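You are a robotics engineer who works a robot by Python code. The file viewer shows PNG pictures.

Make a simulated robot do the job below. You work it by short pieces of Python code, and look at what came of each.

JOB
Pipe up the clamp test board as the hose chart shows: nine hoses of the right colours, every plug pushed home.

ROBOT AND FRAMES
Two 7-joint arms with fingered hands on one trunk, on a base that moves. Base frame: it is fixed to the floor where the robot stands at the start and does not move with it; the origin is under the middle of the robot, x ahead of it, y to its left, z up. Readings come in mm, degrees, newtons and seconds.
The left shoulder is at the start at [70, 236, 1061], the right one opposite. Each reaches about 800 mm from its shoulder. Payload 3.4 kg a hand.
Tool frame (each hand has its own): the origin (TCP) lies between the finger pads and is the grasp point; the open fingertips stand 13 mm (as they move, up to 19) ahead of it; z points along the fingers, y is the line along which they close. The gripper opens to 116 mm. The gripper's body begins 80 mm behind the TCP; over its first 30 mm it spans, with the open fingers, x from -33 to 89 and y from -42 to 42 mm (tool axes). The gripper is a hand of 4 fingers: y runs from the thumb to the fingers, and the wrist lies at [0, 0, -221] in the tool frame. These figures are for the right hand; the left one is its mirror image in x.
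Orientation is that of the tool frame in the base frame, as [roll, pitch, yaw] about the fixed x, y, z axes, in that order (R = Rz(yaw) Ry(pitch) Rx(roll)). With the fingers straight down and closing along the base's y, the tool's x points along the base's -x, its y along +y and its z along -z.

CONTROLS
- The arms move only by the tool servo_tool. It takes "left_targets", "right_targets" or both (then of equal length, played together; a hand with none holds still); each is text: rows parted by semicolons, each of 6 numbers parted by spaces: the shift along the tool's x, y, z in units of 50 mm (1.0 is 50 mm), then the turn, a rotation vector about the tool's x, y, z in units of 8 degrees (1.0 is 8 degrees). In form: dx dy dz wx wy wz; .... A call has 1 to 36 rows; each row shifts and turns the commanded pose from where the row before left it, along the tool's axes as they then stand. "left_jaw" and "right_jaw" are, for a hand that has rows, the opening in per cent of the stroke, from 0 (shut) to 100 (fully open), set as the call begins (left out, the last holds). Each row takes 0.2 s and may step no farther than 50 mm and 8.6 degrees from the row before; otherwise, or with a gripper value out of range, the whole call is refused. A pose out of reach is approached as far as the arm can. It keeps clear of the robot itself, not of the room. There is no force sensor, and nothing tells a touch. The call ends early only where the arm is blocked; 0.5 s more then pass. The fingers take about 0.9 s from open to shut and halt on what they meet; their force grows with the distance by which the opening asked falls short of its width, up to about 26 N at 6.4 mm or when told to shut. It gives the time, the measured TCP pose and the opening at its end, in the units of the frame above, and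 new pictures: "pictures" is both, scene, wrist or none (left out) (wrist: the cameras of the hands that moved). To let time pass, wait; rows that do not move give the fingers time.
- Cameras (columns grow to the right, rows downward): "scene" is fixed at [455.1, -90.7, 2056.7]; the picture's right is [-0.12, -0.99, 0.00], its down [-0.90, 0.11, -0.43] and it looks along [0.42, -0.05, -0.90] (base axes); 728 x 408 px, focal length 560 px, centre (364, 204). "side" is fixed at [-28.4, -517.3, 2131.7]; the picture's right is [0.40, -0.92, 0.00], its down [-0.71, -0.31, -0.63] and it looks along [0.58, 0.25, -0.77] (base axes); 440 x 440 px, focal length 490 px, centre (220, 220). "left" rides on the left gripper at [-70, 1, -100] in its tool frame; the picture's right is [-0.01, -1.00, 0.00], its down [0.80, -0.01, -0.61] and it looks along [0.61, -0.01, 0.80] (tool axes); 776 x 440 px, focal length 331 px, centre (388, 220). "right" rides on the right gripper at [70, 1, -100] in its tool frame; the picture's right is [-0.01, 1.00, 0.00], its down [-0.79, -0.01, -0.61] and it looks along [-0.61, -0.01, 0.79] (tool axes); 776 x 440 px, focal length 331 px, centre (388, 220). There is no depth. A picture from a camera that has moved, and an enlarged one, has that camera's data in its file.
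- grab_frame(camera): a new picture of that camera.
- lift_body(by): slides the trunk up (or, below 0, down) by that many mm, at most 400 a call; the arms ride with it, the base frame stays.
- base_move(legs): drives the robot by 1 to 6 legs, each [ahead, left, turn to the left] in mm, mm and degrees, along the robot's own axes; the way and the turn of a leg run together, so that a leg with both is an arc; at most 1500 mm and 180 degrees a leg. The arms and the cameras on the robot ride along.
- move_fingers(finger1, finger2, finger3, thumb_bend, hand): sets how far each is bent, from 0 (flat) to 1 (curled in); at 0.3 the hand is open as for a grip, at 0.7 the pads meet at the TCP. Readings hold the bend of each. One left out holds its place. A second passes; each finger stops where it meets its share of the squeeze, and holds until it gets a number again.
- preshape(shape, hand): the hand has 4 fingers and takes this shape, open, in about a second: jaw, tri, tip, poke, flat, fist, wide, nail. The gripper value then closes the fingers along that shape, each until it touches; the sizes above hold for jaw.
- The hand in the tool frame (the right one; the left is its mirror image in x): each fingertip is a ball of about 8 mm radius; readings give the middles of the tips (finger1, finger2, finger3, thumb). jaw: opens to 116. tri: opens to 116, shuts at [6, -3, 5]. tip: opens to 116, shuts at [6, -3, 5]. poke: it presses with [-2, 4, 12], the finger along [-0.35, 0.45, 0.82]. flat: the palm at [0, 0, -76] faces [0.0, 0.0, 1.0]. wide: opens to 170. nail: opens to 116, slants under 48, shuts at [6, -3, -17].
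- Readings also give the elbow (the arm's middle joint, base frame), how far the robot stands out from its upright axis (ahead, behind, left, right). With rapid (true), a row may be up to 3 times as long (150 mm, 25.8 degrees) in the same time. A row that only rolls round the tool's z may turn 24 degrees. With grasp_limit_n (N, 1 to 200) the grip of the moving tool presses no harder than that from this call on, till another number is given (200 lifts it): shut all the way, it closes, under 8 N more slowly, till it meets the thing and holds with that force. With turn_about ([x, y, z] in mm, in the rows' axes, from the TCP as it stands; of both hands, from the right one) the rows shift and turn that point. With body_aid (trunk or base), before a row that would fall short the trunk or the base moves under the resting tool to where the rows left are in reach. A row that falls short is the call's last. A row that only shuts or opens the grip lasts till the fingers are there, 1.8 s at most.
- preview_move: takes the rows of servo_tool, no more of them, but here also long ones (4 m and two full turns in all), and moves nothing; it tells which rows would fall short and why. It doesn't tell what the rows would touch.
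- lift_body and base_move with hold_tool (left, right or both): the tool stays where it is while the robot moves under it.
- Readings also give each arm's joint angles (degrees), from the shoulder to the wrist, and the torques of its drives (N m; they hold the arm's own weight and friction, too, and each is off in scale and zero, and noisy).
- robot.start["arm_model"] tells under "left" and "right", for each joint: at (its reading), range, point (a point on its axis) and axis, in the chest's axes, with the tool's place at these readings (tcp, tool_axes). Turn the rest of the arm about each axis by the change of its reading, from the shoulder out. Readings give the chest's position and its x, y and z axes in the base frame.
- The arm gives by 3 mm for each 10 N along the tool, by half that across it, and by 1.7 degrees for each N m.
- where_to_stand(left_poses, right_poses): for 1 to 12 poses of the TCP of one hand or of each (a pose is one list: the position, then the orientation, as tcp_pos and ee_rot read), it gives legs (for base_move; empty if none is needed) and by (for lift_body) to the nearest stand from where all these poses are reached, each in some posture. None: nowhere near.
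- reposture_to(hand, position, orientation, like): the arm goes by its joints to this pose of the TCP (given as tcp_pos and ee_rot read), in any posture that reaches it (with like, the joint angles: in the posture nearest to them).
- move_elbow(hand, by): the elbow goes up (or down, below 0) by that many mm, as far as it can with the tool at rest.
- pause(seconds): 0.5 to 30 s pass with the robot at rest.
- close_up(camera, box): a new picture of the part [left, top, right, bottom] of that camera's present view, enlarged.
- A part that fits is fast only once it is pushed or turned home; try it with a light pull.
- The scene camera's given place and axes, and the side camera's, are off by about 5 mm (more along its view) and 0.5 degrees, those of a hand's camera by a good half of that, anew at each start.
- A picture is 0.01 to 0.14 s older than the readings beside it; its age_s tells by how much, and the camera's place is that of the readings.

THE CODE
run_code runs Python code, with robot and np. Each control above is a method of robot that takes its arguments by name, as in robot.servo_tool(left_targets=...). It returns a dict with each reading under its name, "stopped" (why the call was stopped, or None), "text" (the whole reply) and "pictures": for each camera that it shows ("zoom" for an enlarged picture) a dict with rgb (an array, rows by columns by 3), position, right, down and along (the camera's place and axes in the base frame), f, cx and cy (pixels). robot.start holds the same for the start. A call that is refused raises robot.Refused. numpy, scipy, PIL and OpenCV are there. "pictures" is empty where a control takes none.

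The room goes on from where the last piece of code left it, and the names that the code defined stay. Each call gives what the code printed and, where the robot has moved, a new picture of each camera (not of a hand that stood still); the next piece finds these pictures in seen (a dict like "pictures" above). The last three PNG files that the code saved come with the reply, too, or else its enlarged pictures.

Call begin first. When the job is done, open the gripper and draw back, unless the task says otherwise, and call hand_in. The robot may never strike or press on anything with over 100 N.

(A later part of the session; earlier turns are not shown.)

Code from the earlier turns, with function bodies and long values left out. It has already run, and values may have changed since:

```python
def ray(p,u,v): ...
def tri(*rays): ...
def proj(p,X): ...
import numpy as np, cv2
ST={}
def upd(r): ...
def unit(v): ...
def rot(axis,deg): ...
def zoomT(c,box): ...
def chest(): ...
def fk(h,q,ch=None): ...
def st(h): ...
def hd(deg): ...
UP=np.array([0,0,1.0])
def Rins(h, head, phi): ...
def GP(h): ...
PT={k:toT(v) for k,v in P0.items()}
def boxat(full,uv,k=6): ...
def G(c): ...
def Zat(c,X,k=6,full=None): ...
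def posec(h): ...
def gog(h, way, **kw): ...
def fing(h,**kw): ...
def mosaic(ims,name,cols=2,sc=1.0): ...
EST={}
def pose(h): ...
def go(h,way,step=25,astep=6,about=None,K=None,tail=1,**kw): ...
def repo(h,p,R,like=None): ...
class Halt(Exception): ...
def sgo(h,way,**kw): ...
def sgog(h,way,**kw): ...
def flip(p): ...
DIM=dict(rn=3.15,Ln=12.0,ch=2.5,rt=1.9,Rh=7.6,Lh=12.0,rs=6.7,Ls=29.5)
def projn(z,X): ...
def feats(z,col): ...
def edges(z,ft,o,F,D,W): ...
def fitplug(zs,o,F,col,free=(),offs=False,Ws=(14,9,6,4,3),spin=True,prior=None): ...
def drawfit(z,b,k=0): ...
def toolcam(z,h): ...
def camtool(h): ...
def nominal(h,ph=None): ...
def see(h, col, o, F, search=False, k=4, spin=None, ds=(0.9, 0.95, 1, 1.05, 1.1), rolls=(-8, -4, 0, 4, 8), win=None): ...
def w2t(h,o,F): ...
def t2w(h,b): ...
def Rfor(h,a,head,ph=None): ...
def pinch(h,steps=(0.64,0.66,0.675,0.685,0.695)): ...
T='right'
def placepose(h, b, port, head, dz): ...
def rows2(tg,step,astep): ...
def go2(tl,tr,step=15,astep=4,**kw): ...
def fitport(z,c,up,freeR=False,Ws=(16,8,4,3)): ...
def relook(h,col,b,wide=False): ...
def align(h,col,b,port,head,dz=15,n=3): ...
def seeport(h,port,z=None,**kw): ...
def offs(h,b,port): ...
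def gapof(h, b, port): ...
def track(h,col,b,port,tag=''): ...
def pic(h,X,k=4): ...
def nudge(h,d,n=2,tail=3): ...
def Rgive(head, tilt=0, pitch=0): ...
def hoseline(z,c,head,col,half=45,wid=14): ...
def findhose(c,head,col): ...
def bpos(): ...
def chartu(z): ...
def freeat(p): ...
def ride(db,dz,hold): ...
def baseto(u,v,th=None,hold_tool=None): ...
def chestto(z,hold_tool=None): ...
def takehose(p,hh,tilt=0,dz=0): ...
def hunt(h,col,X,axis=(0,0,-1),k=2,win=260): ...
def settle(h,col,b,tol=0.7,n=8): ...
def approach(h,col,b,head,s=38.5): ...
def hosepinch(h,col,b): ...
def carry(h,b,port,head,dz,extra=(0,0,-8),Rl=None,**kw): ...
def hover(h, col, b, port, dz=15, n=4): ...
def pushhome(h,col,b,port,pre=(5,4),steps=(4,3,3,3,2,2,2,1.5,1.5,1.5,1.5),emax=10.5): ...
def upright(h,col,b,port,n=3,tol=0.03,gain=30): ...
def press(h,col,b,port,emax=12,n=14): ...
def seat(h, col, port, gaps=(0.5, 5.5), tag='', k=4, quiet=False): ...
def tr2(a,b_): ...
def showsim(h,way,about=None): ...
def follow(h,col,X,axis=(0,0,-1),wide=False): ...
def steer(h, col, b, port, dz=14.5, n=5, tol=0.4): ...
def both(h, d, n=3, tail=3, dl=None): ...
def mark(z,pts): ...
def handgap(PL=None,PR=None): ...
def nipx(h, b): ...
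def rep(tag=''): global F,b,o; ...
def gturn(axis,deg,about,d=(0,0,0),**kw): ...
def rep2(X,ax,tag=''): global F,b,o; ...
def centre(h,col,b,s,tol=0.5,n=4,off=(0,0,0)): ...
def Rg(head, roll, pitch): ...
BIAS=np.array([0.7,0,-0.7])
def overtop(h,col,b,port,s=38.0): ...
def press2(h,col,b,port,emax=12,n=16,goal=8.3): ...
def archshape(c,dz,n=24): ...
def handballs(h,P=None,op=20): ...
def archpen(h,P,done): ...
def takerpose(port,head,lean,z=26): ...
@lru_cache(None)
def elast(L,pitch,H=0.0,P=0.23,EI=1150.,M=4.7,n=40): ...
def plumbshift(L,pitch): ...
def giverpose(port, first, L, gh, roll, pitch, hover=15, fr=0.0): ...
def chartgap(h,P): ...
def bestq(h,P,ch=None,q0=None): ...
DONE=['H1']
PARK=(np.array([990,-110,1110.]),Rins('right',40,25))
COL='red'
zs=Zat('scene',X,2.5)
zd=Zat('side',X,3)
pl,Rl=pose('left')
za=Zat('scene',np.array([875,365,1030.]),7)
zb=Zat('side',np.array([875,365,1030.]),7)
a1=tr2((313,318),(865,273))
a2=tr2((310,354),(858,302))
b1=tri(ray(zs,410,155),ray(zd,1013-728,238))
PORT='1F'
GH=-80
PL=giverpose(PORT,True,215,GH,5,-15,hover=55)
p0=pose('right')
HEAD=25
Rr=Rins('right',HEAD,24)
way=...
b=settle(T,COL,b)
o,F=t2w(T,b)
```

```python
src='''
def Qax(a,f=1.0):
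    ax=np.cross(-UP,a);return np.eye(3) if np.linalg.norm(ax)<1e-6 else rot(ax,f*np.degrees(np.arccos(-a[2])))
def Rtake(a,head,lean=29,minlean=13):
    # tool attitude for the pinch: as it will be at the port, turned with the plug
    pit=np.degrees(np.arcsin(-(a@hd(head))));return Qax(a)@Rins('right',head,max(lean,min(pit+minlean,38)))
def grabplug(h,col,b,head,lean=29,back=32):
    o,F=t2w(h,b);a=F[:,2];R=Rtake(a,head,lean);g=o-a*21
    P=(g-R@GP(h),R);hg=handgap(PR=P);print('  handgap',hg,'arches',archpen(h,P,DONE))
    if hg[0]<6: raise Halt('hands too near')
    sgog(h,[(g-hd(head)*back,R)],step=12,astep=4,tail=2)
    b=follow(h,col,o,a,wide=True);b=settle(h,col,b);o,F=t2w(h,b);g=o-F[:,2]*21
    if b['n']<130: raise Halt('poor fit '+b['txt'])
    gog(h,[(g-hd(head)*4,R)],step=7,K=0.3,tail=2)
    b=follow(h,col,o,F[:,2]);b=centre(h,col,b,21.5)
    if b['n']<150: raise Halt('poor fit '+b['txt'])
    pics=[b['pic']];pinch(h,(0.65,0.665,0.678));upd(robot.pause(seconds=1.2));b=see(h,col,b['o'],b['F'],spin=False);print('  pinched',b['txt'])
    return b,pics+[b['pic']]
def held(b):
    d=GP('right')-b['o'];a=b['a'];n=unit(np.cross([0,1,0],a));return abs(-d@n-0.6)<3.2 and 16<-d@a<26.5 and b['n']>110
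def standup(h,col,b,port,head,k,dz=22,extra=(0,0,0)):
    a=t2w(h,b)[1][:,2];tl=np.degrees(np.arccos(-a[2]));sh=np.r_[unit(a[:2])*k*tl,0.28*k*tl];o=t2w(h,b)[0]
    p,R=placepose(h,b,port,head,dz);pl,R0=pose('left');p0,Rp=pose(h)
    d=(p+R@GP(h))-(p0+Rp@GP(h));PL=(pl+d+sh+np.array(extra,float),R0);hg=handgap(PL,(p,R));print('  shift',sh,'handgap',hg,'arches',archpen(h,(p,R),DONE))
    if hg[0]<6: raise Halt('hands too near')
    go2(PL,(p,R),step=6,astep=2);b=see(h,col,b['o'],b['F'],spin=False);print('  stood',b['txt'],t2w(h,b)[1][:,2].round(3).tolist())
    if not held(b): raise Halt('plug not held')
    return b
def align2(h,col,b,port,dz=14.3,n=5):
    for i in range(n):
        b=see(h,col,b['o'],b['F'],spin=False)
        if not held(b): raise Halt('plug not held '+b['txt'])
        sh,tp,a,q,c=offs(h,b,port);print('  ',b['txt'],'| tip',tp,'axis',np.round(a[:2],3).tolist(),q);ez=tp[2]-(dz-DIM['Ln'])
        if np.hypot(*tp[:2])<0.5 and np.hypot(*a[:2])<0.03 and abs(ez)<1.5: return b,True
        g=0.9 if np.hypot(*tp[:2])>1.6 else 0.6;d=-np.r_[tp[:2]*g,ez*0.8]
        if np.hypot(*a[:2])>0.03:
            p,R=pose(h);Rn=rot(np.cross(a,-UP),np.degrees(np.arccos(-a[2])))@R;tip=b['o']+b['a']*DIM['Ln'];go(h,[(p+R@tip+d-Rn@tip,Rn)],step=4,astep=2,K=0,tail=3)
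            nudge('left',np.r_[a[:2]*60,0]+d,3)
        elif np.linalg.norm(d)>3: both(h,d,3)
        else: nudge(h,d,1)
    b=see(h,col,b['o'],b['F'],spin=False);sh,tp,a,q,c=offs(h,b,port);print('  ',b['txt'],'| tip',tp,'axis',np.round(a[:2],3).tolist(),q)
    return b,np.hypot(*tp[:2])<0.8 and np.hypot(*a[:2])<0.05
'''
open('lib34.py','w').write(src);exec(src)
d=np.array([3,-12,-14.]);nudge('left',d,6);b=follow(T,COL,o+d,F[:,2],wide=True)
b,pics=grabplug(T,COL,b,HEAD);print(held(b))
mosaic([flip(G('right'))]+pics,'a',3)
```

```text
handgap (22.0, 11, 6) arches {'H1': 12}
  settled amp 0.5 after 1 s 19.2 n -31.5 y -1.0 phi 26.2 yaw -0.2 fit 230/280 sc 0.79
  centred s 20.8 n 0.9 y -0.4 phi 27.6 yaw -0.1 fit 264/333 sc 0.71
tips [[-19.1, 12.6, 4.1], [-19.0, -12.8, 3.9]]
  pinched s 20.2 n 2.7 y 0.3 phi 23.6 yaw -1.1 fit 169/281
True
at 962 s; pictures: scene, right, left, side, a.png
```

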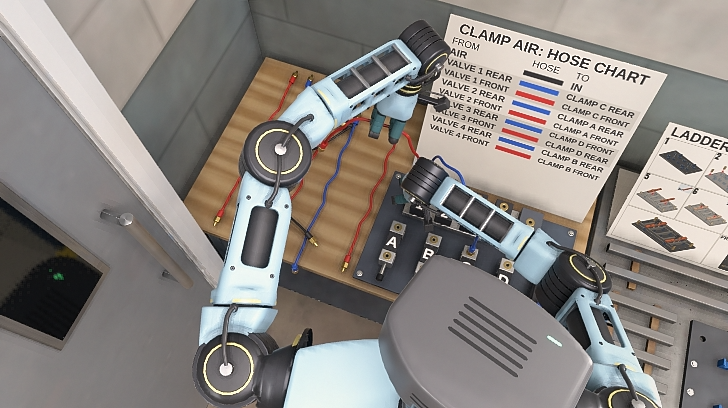

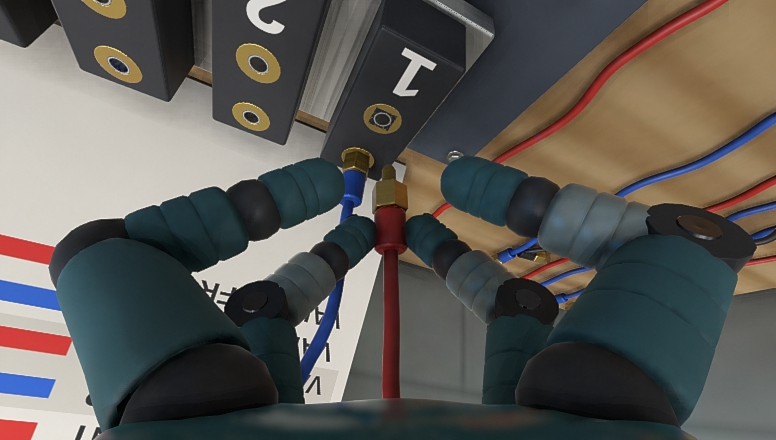

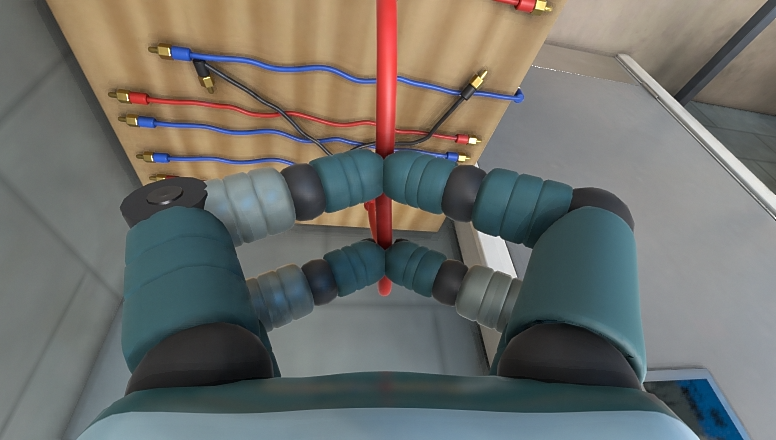

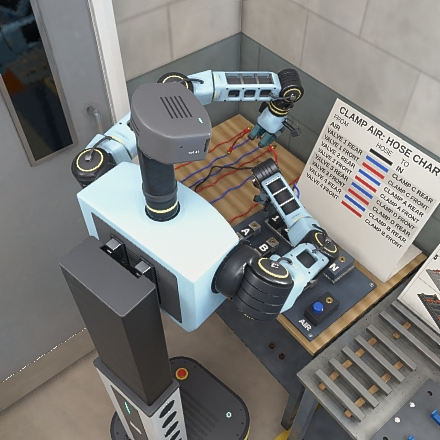

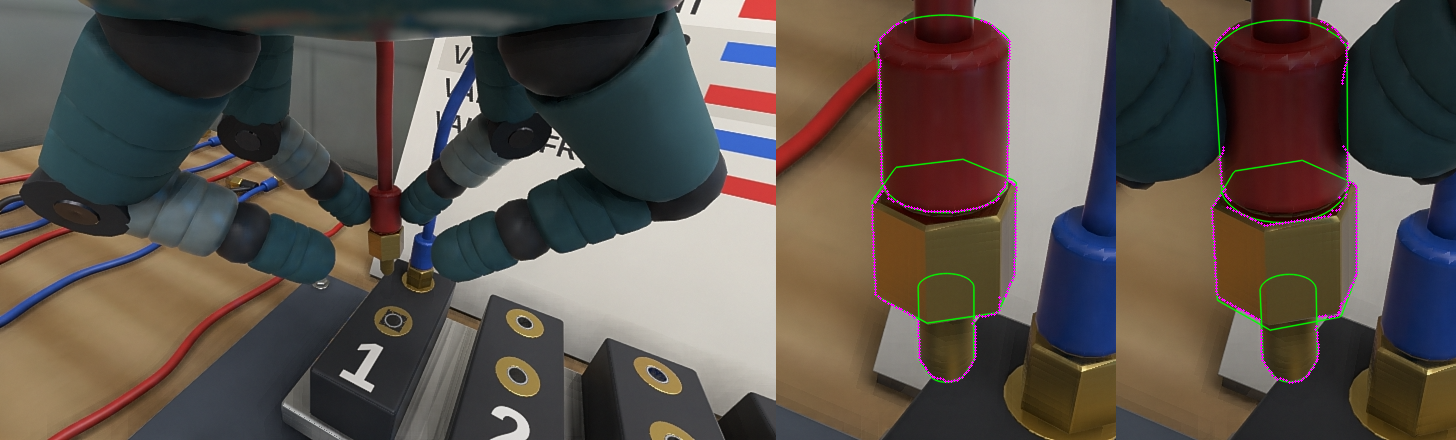

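```python
src='''
def seeheld(h,col,b,n0=None):
    ct=camtool(h);o,F=b['o'],b['F'];zr=zoomT(h,boxat(ct,proj(ct,o-F[:,2]*9),4));z=toolcam(zr,h);n0=ST.get('n0',0.9) if n0 is None else n0
    def prior(o,F):
        a=F[:,2];n=unit(np.cross([0,1,0],a));return np.full(8,(-(GP(h)-o)@n-n0)*0.8)
    best=None;c=o-F[:,2]*21
    for Ws,dp in(((5,4,3,3),0),((14,9,6,4,3,3),0),((7,5,4,3),3),((7,5,4,3),-3)):
        F1=rot([0,1,0],dp)@F;r=fitplug([z],c+F1[:,2]*21,F1,col,spin=False,Ws=Ws,prior=prior)
        if best is None or r['n']>best['n']+2: best=r
    if best['n']<140:
        r=see(h,col,o,F,search=True,ds=(0.96,1,1.04),rolls=(-4,0,4),win=90)
        if r['n']>best['n']: return r
    b=best;b['z']=z;b['pic']=drawfit(z,b)[::-1,::-1];b['a']=a=b['F'][:,2];d=GP(h)-b['o'];n=unit(np.cross([0,1,0],a))
    b['txt']='s %.1f n %.1f y %.1f phi %.1f yaw %.1f fit %d/%d'%(-d@a,-d@n,-(d-a*(d@a))[1],np.degrees(np.arctan2(a[0],a[2])),np.degrees(np.arcsin(a[1])),b['n'],b['tot']);return b
def nof(b):
    return float(-(GP('right')-b['o'])@unit(np.cross([0,1,0],b['a'])))
'''
open('lib35.py','w').write(src);exec(src)
src=open('lib34.py').read().replace("see(h,col,b['o'],b['F'],spin=False)","seeheld(h,col,b)").replace("pics=[b['pic']];pinch","ST['n0']=nof(b);pics=[b['pic']];pinch")
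open('lib34.py','w').write(src);exec(src)
ST['n0']=0.9;b=seeheld(T,COL,b);print(b['txt']);pics=[b['pic']]
b=standup(T,COL,b,PORT,HEAD,2.0);pics.append(b['pic'])
b,ok=align2(T,COL,b,PORT);print(ok)
mosaic(pics+[b['pic'],pic(T,PT[PORT]+[0,0,15],3)],'a',4)
```

```text
s 20.3 n 2.5 y 0.3 phi 23.7 yaw -1.1 fit 167/289
  shift [  4.7 -16.3   4.8] handgap (31.0, 11, 6) arches {'H1': 12}
  stood s 20.3 n 1.3 y 0.2 phi 27.0 yaw -1.4 fit 216/292 [-0.045, -0.028, -0.999]
   s 20.2 n 1.4 y 0.2 phi 27.0 yaw -1.4 fit 221/292 | tip [-0.5 -1.1 10.8] axis [-0.045, -0.029] 120
   s 20.2 n 1.6 y 0.3 phi 27.1 yaw -1.7 fit 219/292 | tip [-1.  -0.3  4.5] axis [-0.007, -0.01] 106
   s 20.2 n 1.5 y 0.3 phi 27.3 yaw -1.8 fit 212/288 | tip [-0.7 -0.3  3.5] axis [-0.009, -0.014] 106
   s 20.2 n 1.6 y 0.3 phi 27.5 yaw -1.9 fit 221/286 | tip [-0.7 -0.6  3. ] axis [-0.011, -0.014] 104
   s 20.1 n 1.6 y 0.3 phi 27.3 yaw -1.8 fit 222/287 | tip [-0.1 -0.5  3.5] axis [-0.009, -0.011] 105
   s 20.2 n 1.5 y 0.3 phi 27.3 yaw -1.8 fit 226/291 | tip [0.4 0.6 3.7] axis [-0.008, -0.011] 105
True
at 970 s; pictures: scene, right, left, side, a.png
```

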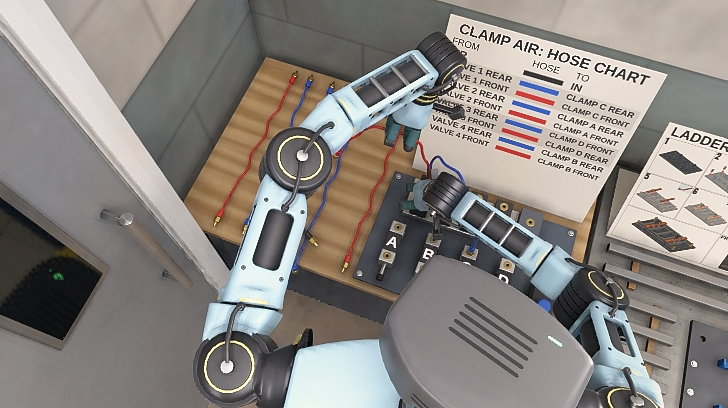

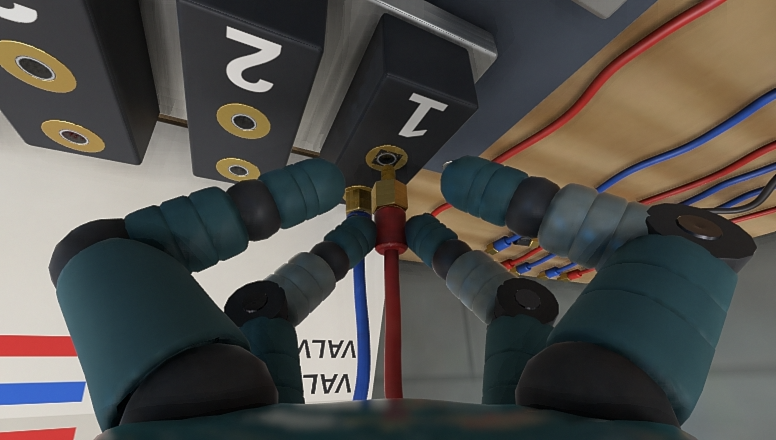

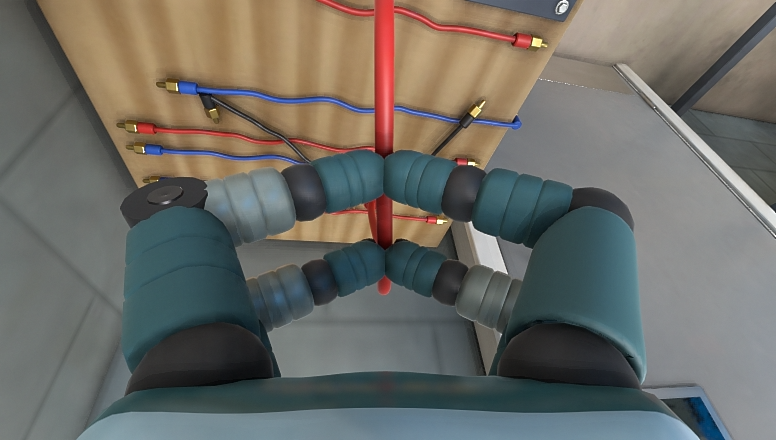

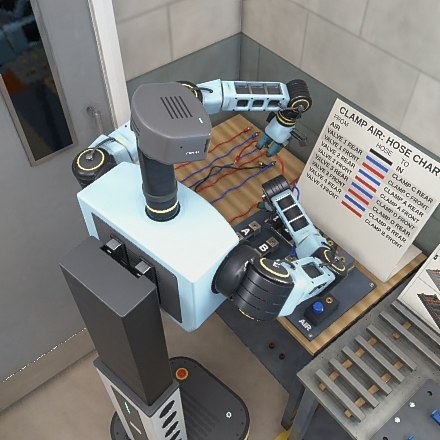

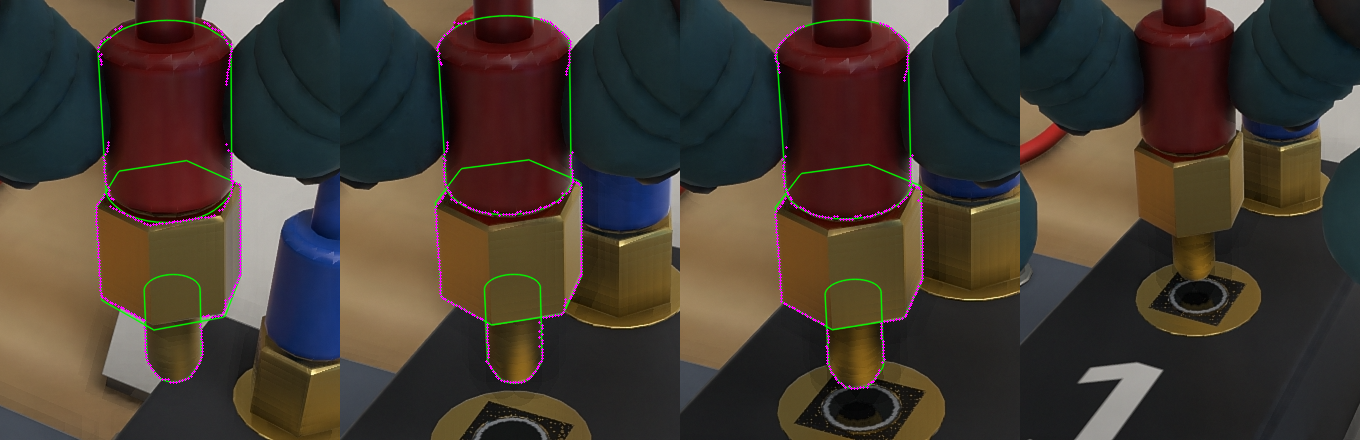

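```python
src='''
def enter(h,col,b,port):
    sh,tp,a,q,c=offs(h,b,port);both(h,[-tp[0]*.5,-tp[1]*.5,-(tp[2]+3.2)],4);b=seat(h,col,port,(8.0,10.5),tag=' in');pics=[b['pic']];firm=False
    for i in range(6):
        g=b['sh'][2];a=b['aw'];tl=np.hypot(*a[:2])
        if g>10.2 or tl>0.2 or b['n']<90: return b,False,pics
        if g<5.9 and tl<0.07: break
        if g<6.6 and ST['e'][2]>2.6: break
        if not firm and i>=1: fing(h,finger2=0.688,finger3=0.688);firm=True
        d=np.r_[a[:2]*18 if tl>0.03 else [0,0],-2.0 if tl<0.1 and g>=5.9 else 0];both(h,d,2,dl=[0,0,d[2]*1.5]);b=seat(h,col,port,(max(g-1.2,5.3),),tag=' in')
    return b,b['sh'][2]<6.8,pics+[b['pic']]
def regrip(h,col,b,port):
    p,R=posec(h);top=p+R@b['o']-b['sh']*[1,1,0]+UP*38.0;top[:2]+=0.5*(b['sh'][:2]-b['aw'][:2]*38)
    d=top-(p+R@(GP(h)+BIAS));EST[h]=(p,R);ez=ST['e'][2]
    fing(h,finger2=0.645,finger3=0.645);nudge(h,d+[0,0,max(ez,0)],3,1);fing(h,finger2=0.70,finger3=0.70)
    EST[h]=posec(h);nudge(h,[0,0,-1],1);b=seat(h,col,port,(5.6,),tag=' over');return b
def press2(h,col,b,port,emax=12,n=16,goal=8.0):
    ok=False;pics=[]
    for i in range(n):
        a=b['aw'];ez=ST['e'][2];tl=np.hypot(*a[:2]);d=np.r_[a[:2]*16,0]
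        if np.linalg.norm(d)>1.6: d*=1.6/np.linalg.norm(d)
        if tl<0.025 or ez<1.2: d*=0
        d[2]=-(3 if ez<4.5 else 2) if (tl<0.09 or ez<3) else 0
        if b['sh'][2]<1.0 and ez>6.5: d[2]=-1.5
        r=nudge(h,d,2);g=b['sh'][2];b=seat(h,col,port,(g,max(g-2.5,0.2)) if g>1.2 and ez>3 else (g,),tag='%4.1f'%d[2]);ez=ST['e'][2]
        if i%3==2: pics.append(b['pic'])
        if b['sh'][2]<0.9 and ez>goal and g<1.2: ok=True;break
        if np.hypot(*b['aw'][:2])>0.2 or ez>emax or r['stopped'] or b['n']<70 or (GP(h)-b['o'])@-b['a']<29: break
    return b,ok,pics+[b['pic'],pic(h,PT[port]+[0,0,22],3)]
def letgo(h,col,port,head,op=0.60):
    nudge(h,[0,0,max(ST['e'][2],0)+2.5],4);fing(h,finger2=0.66,finger3=0.66);fing(h,finger2=op,finger3=op);upd(robot.pause(seconds=0.5))
    b=seat(h,col,port,(0.3,),tag=' free');EST.pop(h,None);p,R=pose(h)
    sgo(h,[(p-hd(head)*28+[0,0,6],R)],step=7);return b
'''
open('lib36.py','w').write(src);exec(src)
b,ok,pics=enter(T,COL,b,PORT);print(ok)
mosaic(pics+[pic(T,PT[PORT]+[0,0,15],3)],'a',4)
```

```text
in s 19.3 n 1.0 y -0.2 fit 165/234 gap 9.3 lat 0.7 [-0.068, -0.016] 99 e [-0.2 -0.8  1. ] [[11.5, 3.6], [-12.3, 4.1]]
 in s 17.9 n 3.0 y -0.2 fit 153/231 gap 8.9 lat 0.9 [0.054, 0.041] 95 e [ 0.8 -1.5  1.3] [[11.5, 3.6], [-12.3, 4.1]]
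 in s 16.6 n 2.0 y 0.7 fit 140/219 gap 8.4 lat 0.6 [-0.01, -0.005] 100 e [ 0.3 -1.3  0.6] [[13.3, 4.8], [-9.8, 6.2]]
 in s 13.3 n 4.0 y 0.3 fit 104/201 gap 9.1 lat 2.1 [-0.013, 0.035] 98 e [ 1.  -2.   0.8] [[13.3, 4.8], [-11.2, 4.0]]
 in s 13.9 n 2.1 y -1.6 fit 159/231 gap 6.9 lat 0.3 [-0.079, -0.03] 94 e [ 1.7 -0.4  1.6] [[9.7, 5.4], [-13.1, 5.5]]
 in s 13.5 n 1.4 y -1.9 fit 165/238 gap 6.7 lat 0.4 [0.028, 0.071] 90 e [-0.5  0.1  2.7] [[9.3, 4.6], [-14.0, 4.9]]
 in s 13.1 n 2.7 y -2.0 fit 126/242 gap 5.6 lat 0.6 [0.029, 0.071] 90 e [ 1.3 -1.1  2.3] [[9.3, 4.6], [-14.0, 4.9]]
True
at 981 s; pictures: scene, right, left, side, a.png
```

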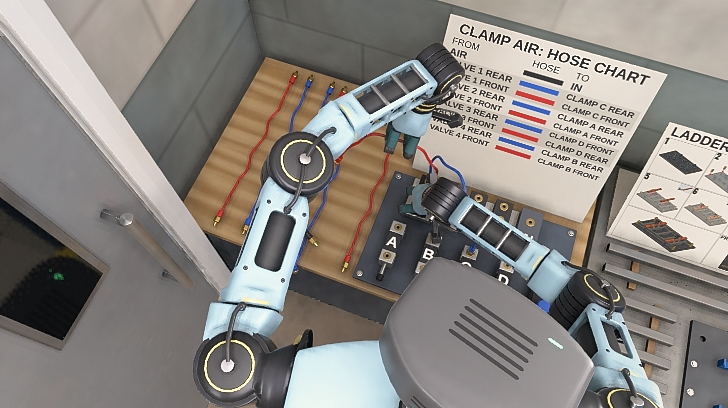

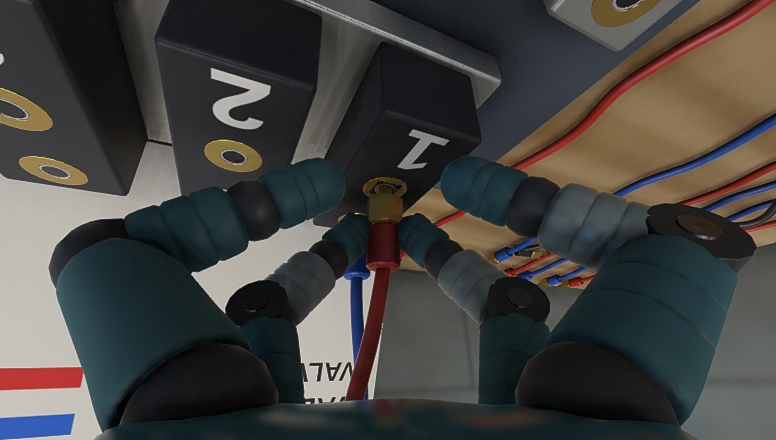

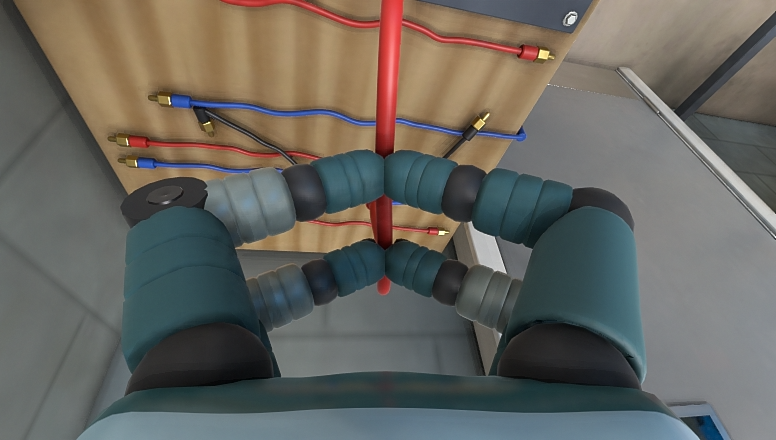

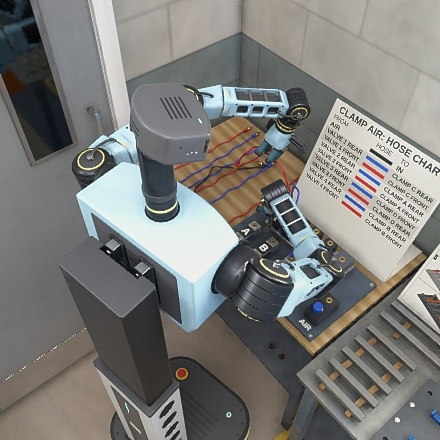

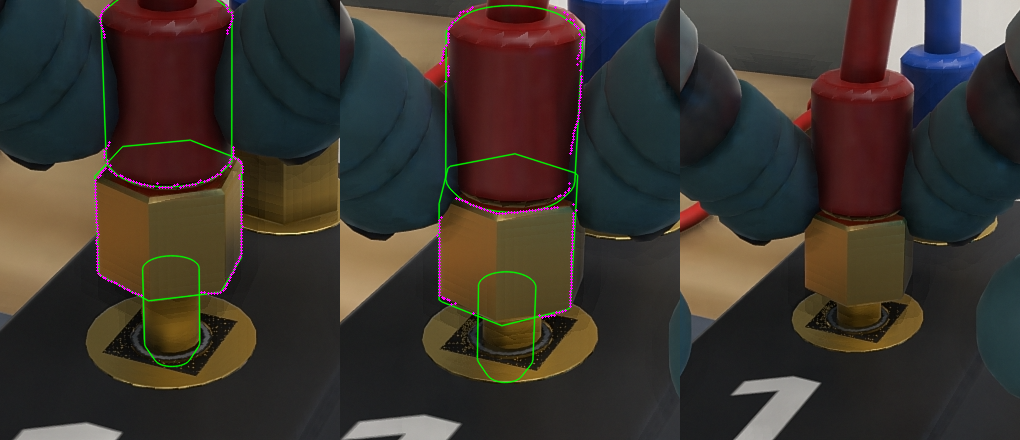

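```python
nudge('left',[0,0,6],3);ST['e']=np.array([0,0,2.3])
nudge(T,np.r_[b['aw'][:2]*14,-2],2);b=seat(T,COL,PORT,(5.3,6.3),tag=' in');pics=[b['pic']]
b=regrip(T,COL,b,PORT);pics+=[b['pic'],pic(T,PT[PORT]+[0,0,25],3)]
mosaic(pics,'a',4)
```

```text
in s 2.3 n 13.2 y -2.0 fit 137/240 gap 11.4 lat 11.2 [0.113, 0.032] 88 e [-0.1 -1.9  2. ] [[12.3, 5.7], [-14.0, 4.9]]
 over s 43.2 n -2.7 y 0.7 fit 229/288 gap 5.8 lat 1.7 [0.047, -0.007] 82 e [0.4 0.3 0.5] [[8.5, 5.1], [-9.5, 5.3]]
at 989 s; pictures: scene, right, left, side, a.png
```

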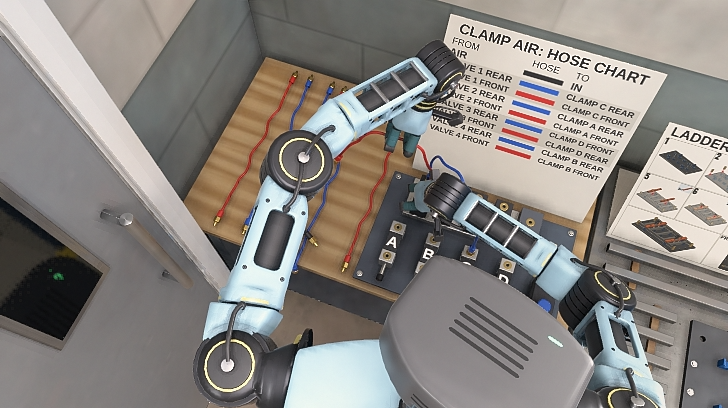

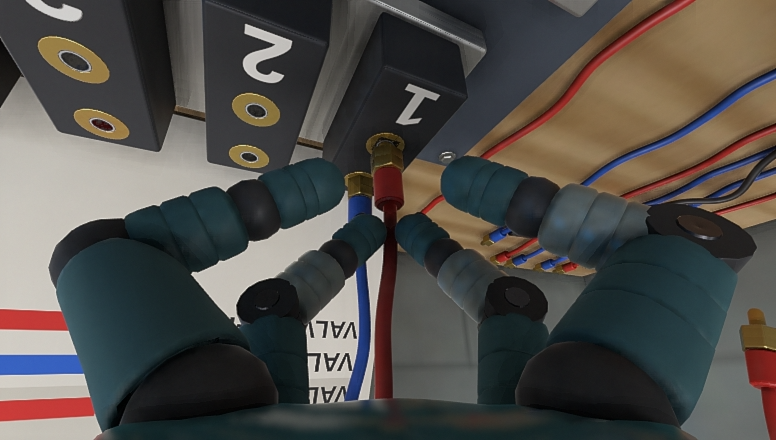

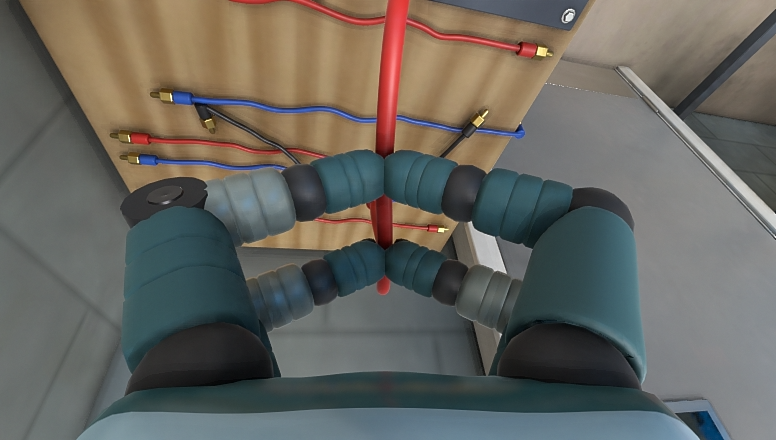

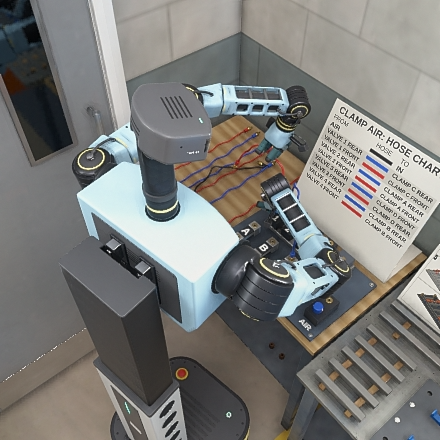

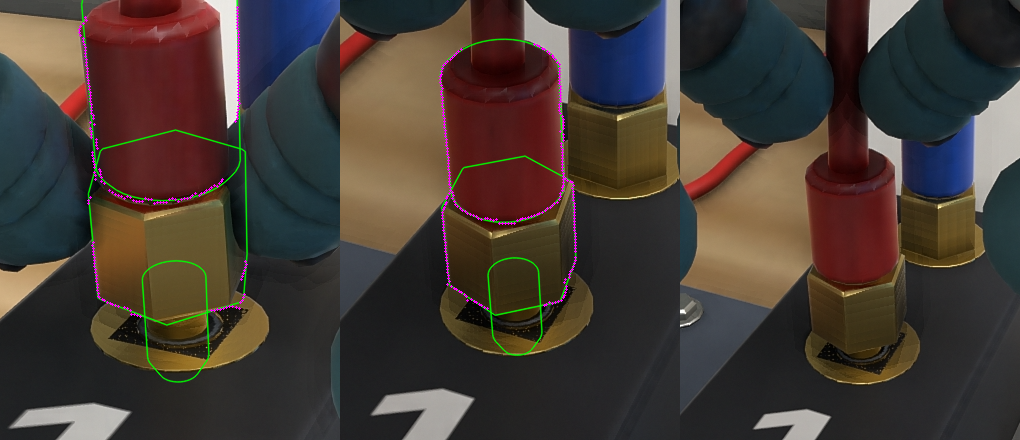

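```python
src=open('lib31.py').read().split('def overtop')[0]
src=src.replace("if best is None or b['n']>best['n']: best=b","x=R@(b['o']-c);b['q']=b['n']-40*max(np.hypot(*x[:2])-2.2,0)-30*max(-x[2]-0.8,0)\n        if best is None or b['q']>best['q']: best=b").replace("b=best;b['z']=z","b=best;b['c']=c;b['z']=z")
src=src.replace("for g in gaps:\n        b=fitplug([z],c+up*g,frame(-up),col,spin=True,Ws=(12,8,5,4,3),prior=prior)","for g,Ws in [(g,(12,8,5,4,3)) for g in gaps]+[(gaps[0],(6,5,4,3))]:\n        b=fitplug([z],c+up*g,frame(-up),col,spin=True,Ws=Ws,prior=prior)")
src+='''
def regrip(h,col,b,port,op=0.645):
    p,R=posec(h);d=R@(b['c']-GP(h)-BIAS)+UP*43.3;EST[h]=(p,R)
    fing(h,finger2=op,finger3=op);nudge(h,d,3,1);fing(h,finger2=0.70,finger3=0.70)
    EST[h]=posec(h);nudge(h,[0,0,-0.5],1);b=seat(h,col,port,(5.6,),tag=' over');return b
'''
open('lib37.py','w').write(src);exec(src)
b=seat(T,COL,PORT,(5.8,));b=regrip(T,COL,b,PORT,0.675)
b,ok,pics=press2(T,COL,b,PORT);print(ok)
mosaic(pics[-5:],'a',5)
```

```text
s 43.3 n -3.2 y 0.8 fit 235/286 gap 5.7 lat 1.6 [0.039, -0.011] 82 e [0.4 0.3 0.5] [[8.5, 5.1], [-9.5, 5.3]]
 over s 37.1 n 3.4 y 1.0 fit 235/301 gap 6.3 lat 2.4 [0.038, -0.005] 80 e [-0.9 -0.1  0.8] [[9.9, 4.5], [-10.3, 5.3]]
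-3.0 s 35.8 n 3.6 y 0.9 fit 232/275 gap 5.8 lat 0.7 [0.078, 0.023] 79 e [-0.4  0.7  2.2] [[9.9, 4.5], [-10.3, 5.3]]
-3.0 s 34.8 n 2.9 y 2.5 fit 216/288 gap 5.5 lat 1.4 [0.022, -0.054] 82 e [-0.2  0.1  3.3] [[11.2, 5.1], [-7.8, 4.8]]
-3.0 s 34.3 n 5.9 y 0.3 fit 218/303 gap 5.0 lat 1.0 [0.075, 0.033] 79 e [-0.2  1.   5.6] [[8.1, 5.0], [-8.4, 4.9]]
-2.0 s 33.5 n 6.7 y -0.1 fit 215/295 gap 2.4 lat 1.3 [0.062, 0.037] 79 e [-0.7  1.1  4.4] [[8.9, 4.0], [-9.6, 3.6]]
-3.0 s 34.4 n 2.4 y 0.3 fit 227/284 gap 0.4 lat 0.2 [-0.064, -0.033] 79 e [0.1 0.8 5.1] [[8.9, 4.0], [-10.8, 5.0]]
-2.0 s 36.6 n 1.7 y 0.9 fit 209/277 gap -0.7 lat 0.0 [-0.009, -0.01] 81 e [-1.1 -0.1  9.1] [[8.6, 6.4], [-9.4, 6.1]]
True
at 1000 s; pictures: scene, right, side, a.png
```

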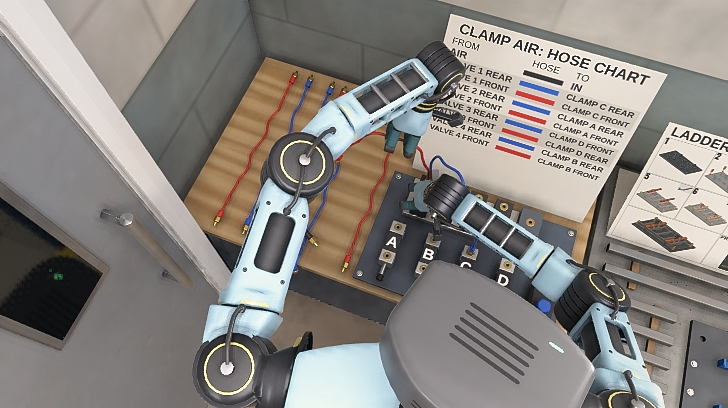

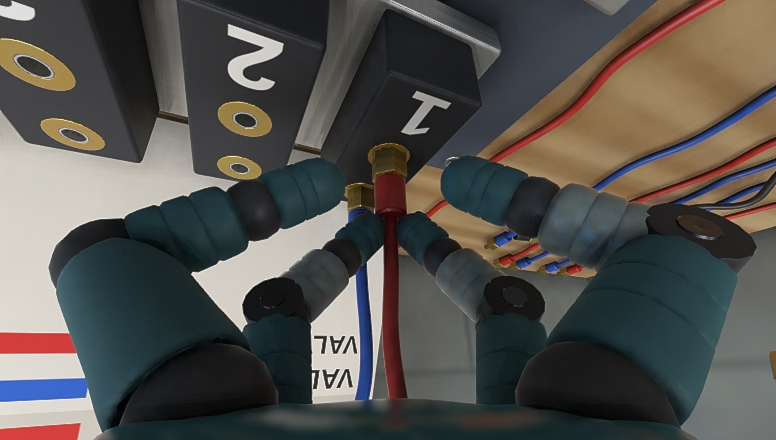

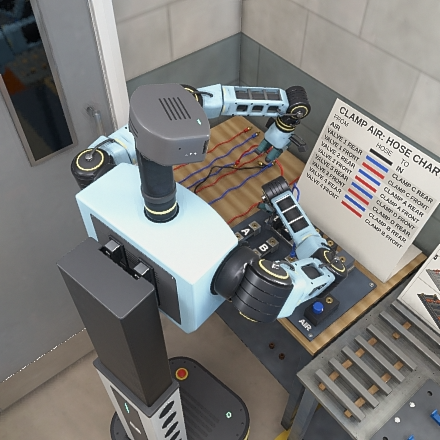

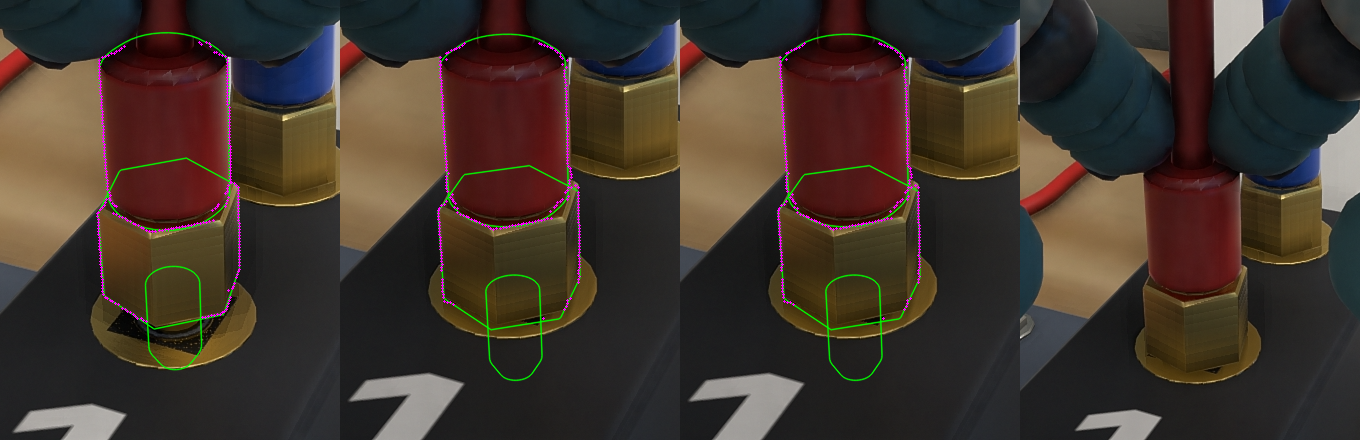

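```python
b=letgo(T,COL,PORT,HEAD);pics=[b['pic']]
p,R=pose(T)
sgo(T,[(p-hd(HEAD)*55+[0,0,20],R),(np.array([865,140,1030.]),R),(np.array([850,60,1070.]),Rins('right',30,24)),(np.array([880,-60,1050.]),Rins('right',35,24))],step=18);st('right')
def chestat(u,v,th,z): 
    c,C=chest();b0=bpos();Q=rot(UP,th-b0[2]);return np.array([u,v,z])+Q@np.r_[c[:2]-b0[:2],0],Q@C
for gh,ro,pi in [(40,35,10),(40,35,20),(50,35,20),(50,20,20),(55,35,15)]:
    P=giverpose('CF',False,163,gh,ro,pi,hover=15,fr=0.9);P2=giverpose('CF',False,163,gh,ro,pi,hover=40)
    print(gh,ro,pi,P[0].round(),[handgap(P,takerpose('CF',t,30,36))[0] for t in(15,30,45)],archpen('left',P,DONE),'chord',[int(np.linalg.norm(x[0]+x[1]@[-19,0,-12]-PT['1F']-[0,0,29])) for x in(P,P2)],bestq('left',P,chestat(430,50,10,1340),q0=[96,14,-120,100,-136,55,62]))
for t in(15,30,45): print(t,bestq('right',takerpose('CF',t,30,26),chestat(430,50,10,1340)),bestq('right',takerpose('CF',t,30,26)))
mosaic(pics+[Zat('scene',np.array([980,200,950.]),2.5)],'a')
```

```text
free s 36.9 n 5.0 y 0.4 fit 198/289 gap 1.6 lat 1.6 [0.011, 0.005] 81 e [-0.9  0.8 -0.1] [[22.7, 5.0], [-22.3, 3.5]]
right p [ 879.7  -59.7 1048. ] z [0.33, 0.24, -0.91] x [-0.75, -0.52, -0.41] q [37, 77, -58, 142, -128, 68, 132] elb [ 689.1 -394.7 1281.4] w 28.3
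40 35 10 [ 929.  106. 1067.] [69.0, 77.0, 78.0] {'H1': 24} chord [182, 182] (37, [87, 29, -104, 106, -122, 47, 28], [689.0, 446.0, 1321.0])
40 35 20 [ 925.  103. 1077.] [49.0, 64.0, 72.0] {'H1': 33} chord [197, 199] (29, [89, 27, -105, 111, -135, 55, 36], [695.0, 437.0, 1326.0])
50 35 20 [ 917.  113. 1077.] [39.0, 54.0, 69.0] {'H1': 45} chord [198, 201] (26, [92, 24, -109, 114, -137, 61, 51], [701.0, 426.0, 1342.0])
50 20 20 [ 915.  116. 1075.] [45.0, 54.0, 63.0] {'H1': 39} chord [198, 200] (38, [94, 16, -106, 103, -119, 72, 42], [718.0, 389.0, 1352.0])
55 35 15 [ 914.  120. 1072.] [44.0, 59.0, 74.0] {'H1': 47} chord [192, 194] (28, [91, 26, -108, 114, -135, 61, 54], [697.0, 434.0, 1336.0])
15 (-3, [44, 35, -90, 114, -164, 77, 172], [730.0, -272.0, 1168.0]) (-14, [41, 39, -89, 121, -164, 80, 172], [756.0, -272.0, 1168.0])
30 (0, [37, 41, -81, 117, -164, 68, 152], [704.0, -301.0, 1161.0]) (-2, [58, 44, -108, 124, -164, 66, 172], [786.0, -286.0, 1218.0])
45 (8, [35, 45, -77, 116, -156, 58, 131], [695.0, -321.0, 1169.0]) (2, [23, 49, -71, 124, -162, 60, 131], [699.0, -323.0, 1162.0])
at 1011 s; pictures: scene, right, side, a.png
```

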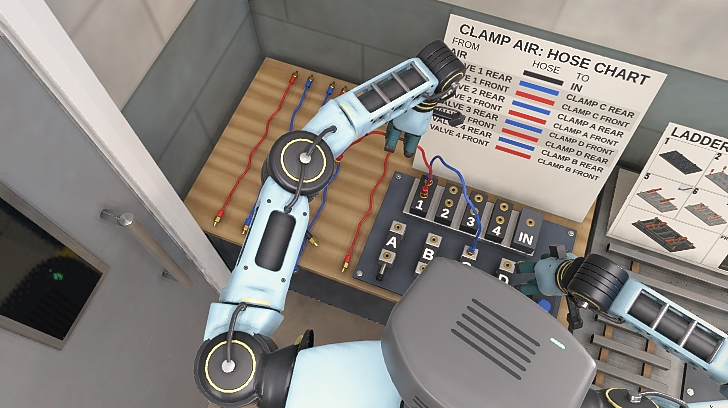

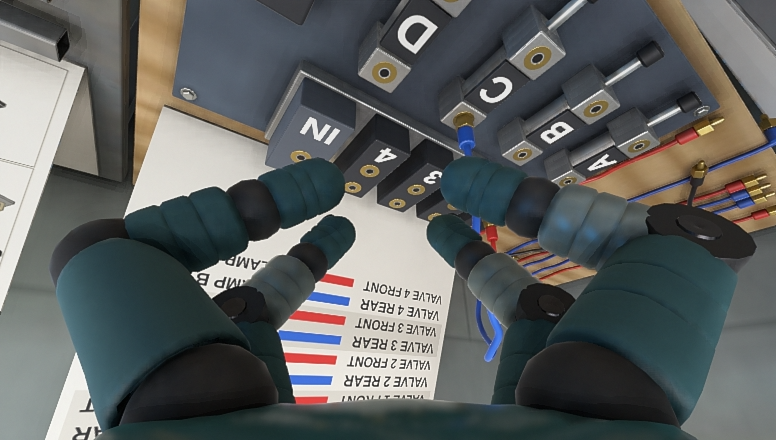

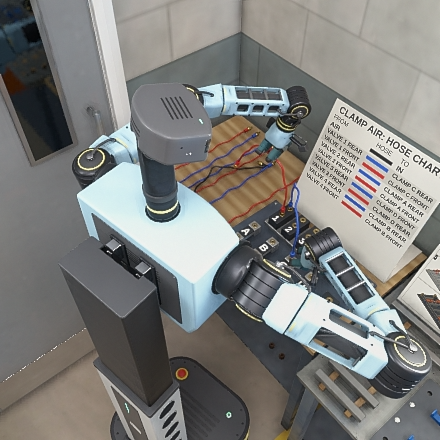

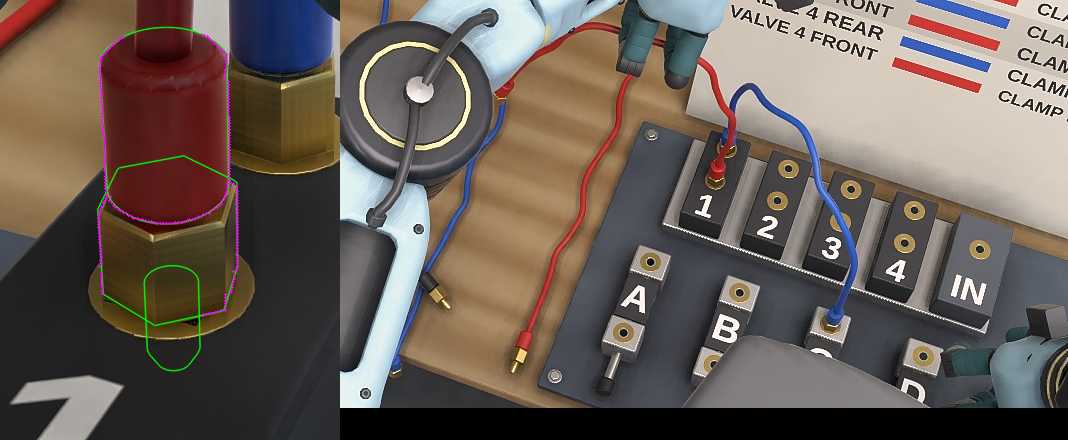

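```python
for q in ([15,55,-22,121,-120,12,110],[10,50,-15,125,-120,12,110],[20,45,-15,125,-120,12,110],[15,45,-10,120,-120,12,110]):
    p,R,pts=fk('right',np.array(q,float));print(q,p.round(),R[:,2].round(2),R[:,0].round(2),'wr',pts[5].round(),'elb',pts[3].round(),chartgap('right',(p,R)),archpen('right',(p,R),DONE))
for port,t in(('CF',20),('BR',0),('AF',10),('1F',20),('2R',85),('4F',70),('IN',85),('AIR',85),('DR',50)):
    print(port,t,bestq('right',takerpose(port,t,30,26),q0=[40,40,-70,110,30,-70,-40]))
```

```text
[15, 55, -22, 121, -120, 12, 110] [1046.   22. 1251.] [0.7 0.8 0. ] [-0.3  0.3 -0.9] wr [ 901. -145. 1245.] elb [ 686. -354. 1187.] 157 {'H1': 150}
[10, 50, -15, 125, -120, 12, 110] [1030.   23. 1285.] [0.7 0.8 0.1] [-0.2  0.4 -0.9] wr [ 886. -142. 1254.] elb [ 674. -343. 1166.] 179 {'H1': 162}
[20, 45, -15, 125, -120, 12, 110] [1028.   34. 1376.] [0.6 0.7 0.3] [-0.1  0.5 -0.9] wr [ 895. -128. 1305.] elb [ 705. -320. 1163.] 228 {'H1': 209}
[15, 45, -10, 120, -120, 12, 110] [1070.  -14. 1341.] [0.7 0.7 0.3] [-0.1  0.5 -0.9] wr [ 914. -159. 1282.] elb [ 690. -324. 1157.] 160 {'H1': 207}
CF 20 (21, [25, 40, -77, 123, 5, -78, -19], [708.0, -286.0, 1138.0])
BR 0 (30, [48, 14, -88, 93, 19, -85, 4], [786.0, -155.0, 1159.0])
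AF 10 (23, [43, 1, -90, 88, 13, -87, 0], [758.0, -94.0, 1140.0])
1F 20 (31, [51, 8, -78, 74, 26, -67, -30], [796.0, -125.0, 1172.0])
2R 85 (30, [58, 19, -73, 53, 86, -56, -142], [819.0, -171.0, 1206.0])
4F 70 (53, [47, 47, -69, 87, 76, -49, -119], [766.0, -302.0, 1206.0])
IN 85 (17, [50, 48, -68, 72, 96, -58, -155], [773.0, -305.0, 1218.0])
AIR 85 (19, [18, 73, -49, 103, 94, -48, -153], [673.0, -394.0, 1249.0])
DR 50 (28, [34, 64, -72, 115, 43, -42, -70], [707.0, -367.0, 1225.0])
at 1011 s; pictures: none, as the robot has not moved
```

```python
q=np.array([18,48,-8,120,-120,20,110.]);p,R,pts=fk('right',q);print(p.round(),R[:,2].round(2),chartgap('right',(p,R)),handgap(PR=(p,R)))
sgo('right',[(np.array([980,-90,1110.]),Rins('right',38,35)),(p,R)],step=25,astep=7);st('right')
qq=np.array(ST['right_joint angles']);like=qq.copy();like[4]+=180;like[5]*=-1;like[6]-=180;print(like.round(),fk('right',like)[0].round())
repo('right',p,R,like)
```

```text
[1079.  -27. 1348.] [0.7 0.7 0.2] 160 (167.0, 6, 20)
right p [1078.9  -26.6 1350.8] z [0.73, 0.66, 0.17] x [-0.12, 0.37, -0.92] q [24, 64, -21, 121, -153, 9, 154] elb [ 695.9 -377.  1235. ] w 28.3
[ 24.  64. -21. 121.  27.  -9. -26.] [1075.  -29. 1352.]
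right p [1081.4  -25.3 1349.4] z [0.73, 0.66, 0.17] x [-0.12, 0.37, -0.92] q [26, 65, -22, 121, 23, -9, -22] elb [ 700.6 -374.7 1236.6] w 28.3
at 1018 s; pictures: scene, right, side
```

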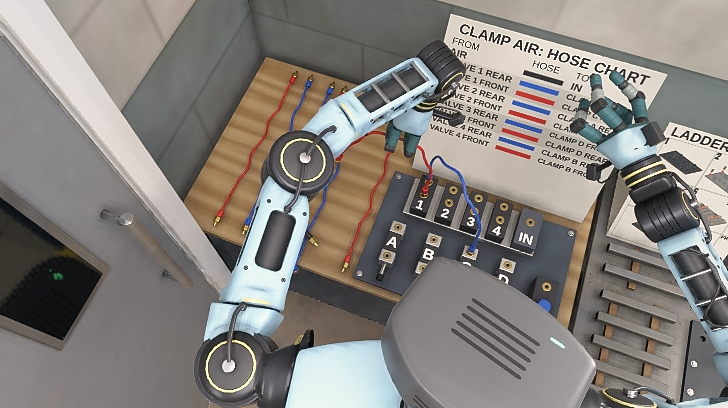

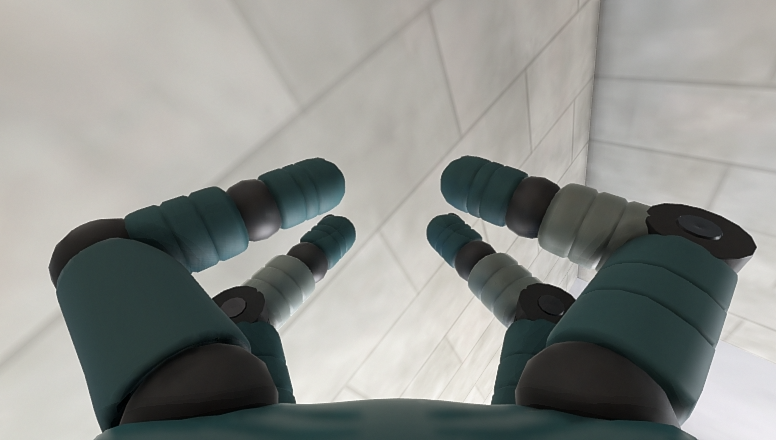

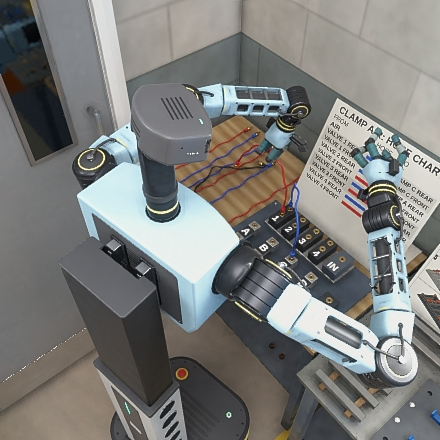

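```python
sgo('right',[(np.array([1010,-90,1170.]),Rins('right',40,50)),PARK],step=25,astep=7);st('right')
src='''
def aroundpose(port,gh,roll,pitch,r=100,h=165):
    R=Rg(gh,roll,pitch);return PT[port]+[0,0,29.4+h]-hd(gh)*r-R@np.array([-19,0,-12.]),R
def legchord(port,P=None):
    P=P or pose('left');return float(np.linalg.norm(P[0]+P[1]@[-19,0,-12.]-PT[port]-[0,0,29.4]))
def giverpose(port,first,L,gh,roll,pitch,hover=15,fr=0.0):
    pi=-pitch if first else pitch;e=elast(L,pi)+(plumbshift(L,pi)[0]*fr if fr else 0);sg=-1 if first else 1;R=Rg(gh,roll,pitch)
    near=PT[port]+sg*hd(gh)*(e[0]+(4 if first else 6)*(1-fr))+[0,0,hover+29+e[1]];return near-R@np.array([19.*sg,0,-12.]),R
'''
open('lib38.py','w').write(src);exec(src)
print('chord now',legchord('1F'))
PORT='CF';HEAD=35;PL=giverpose('CF',False,163,42,30,10,hover=45)
way=[aroundpose('1F',-45,12,-8,90,165),aroundpose('1F',-10,20,0,90,165),aroundpose('1F',20,28,5,90,165),PL]
for w in way: print(w[0].round(),round(legchord('1F',w)),archpen('left',w,DONE))
showsim('left',way)
sgo('left',way,step=8,astep=3,tail=3);st('left')
mosaic([Zat('scene',np.array([950,150,950.]),2.5),Zat('side',np.array([950,130,950.]),3)],'a')
```

```text
err right [-3.2  0.5  0.1] 0.5
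right p [ 987.1 -109.5 1110.1] z [0.32, 0.28, -0.91] x [-0.7, -0.58, -0.42] q [54, 77, -56, 121, 77, -68, -77] elb [ 703.3 -394.5 1301.5] w 28.3
chord now 193.1877327346031
[ 946.  276. 1096.] 188 {'H1': 110}
[ 918.  214. 1094.] 188 {'H1': 84}
[ 927.  157. 1093.] 188 {'H1': 55}
[ 947.  130. 1090.] 186 {'H1': 32}
left q [104, 25, -115, 110, -112, 46, 36] margin 20 err 0 elb [ 732.  449. 1391.] wr [ 849.  190. 1279.] | every row is in reach
left p [ 947.7  130.9 1091. ] z [0.45, -0.27, -0.85] x [-0.73, -0.66, -0.18] q [106, 24, -117, 111, -112, 45, 38] elb [ 729.3  445.4 1396.8] w 0.0
at 1034 s; pictures: scene, right, left, side, a.png
```

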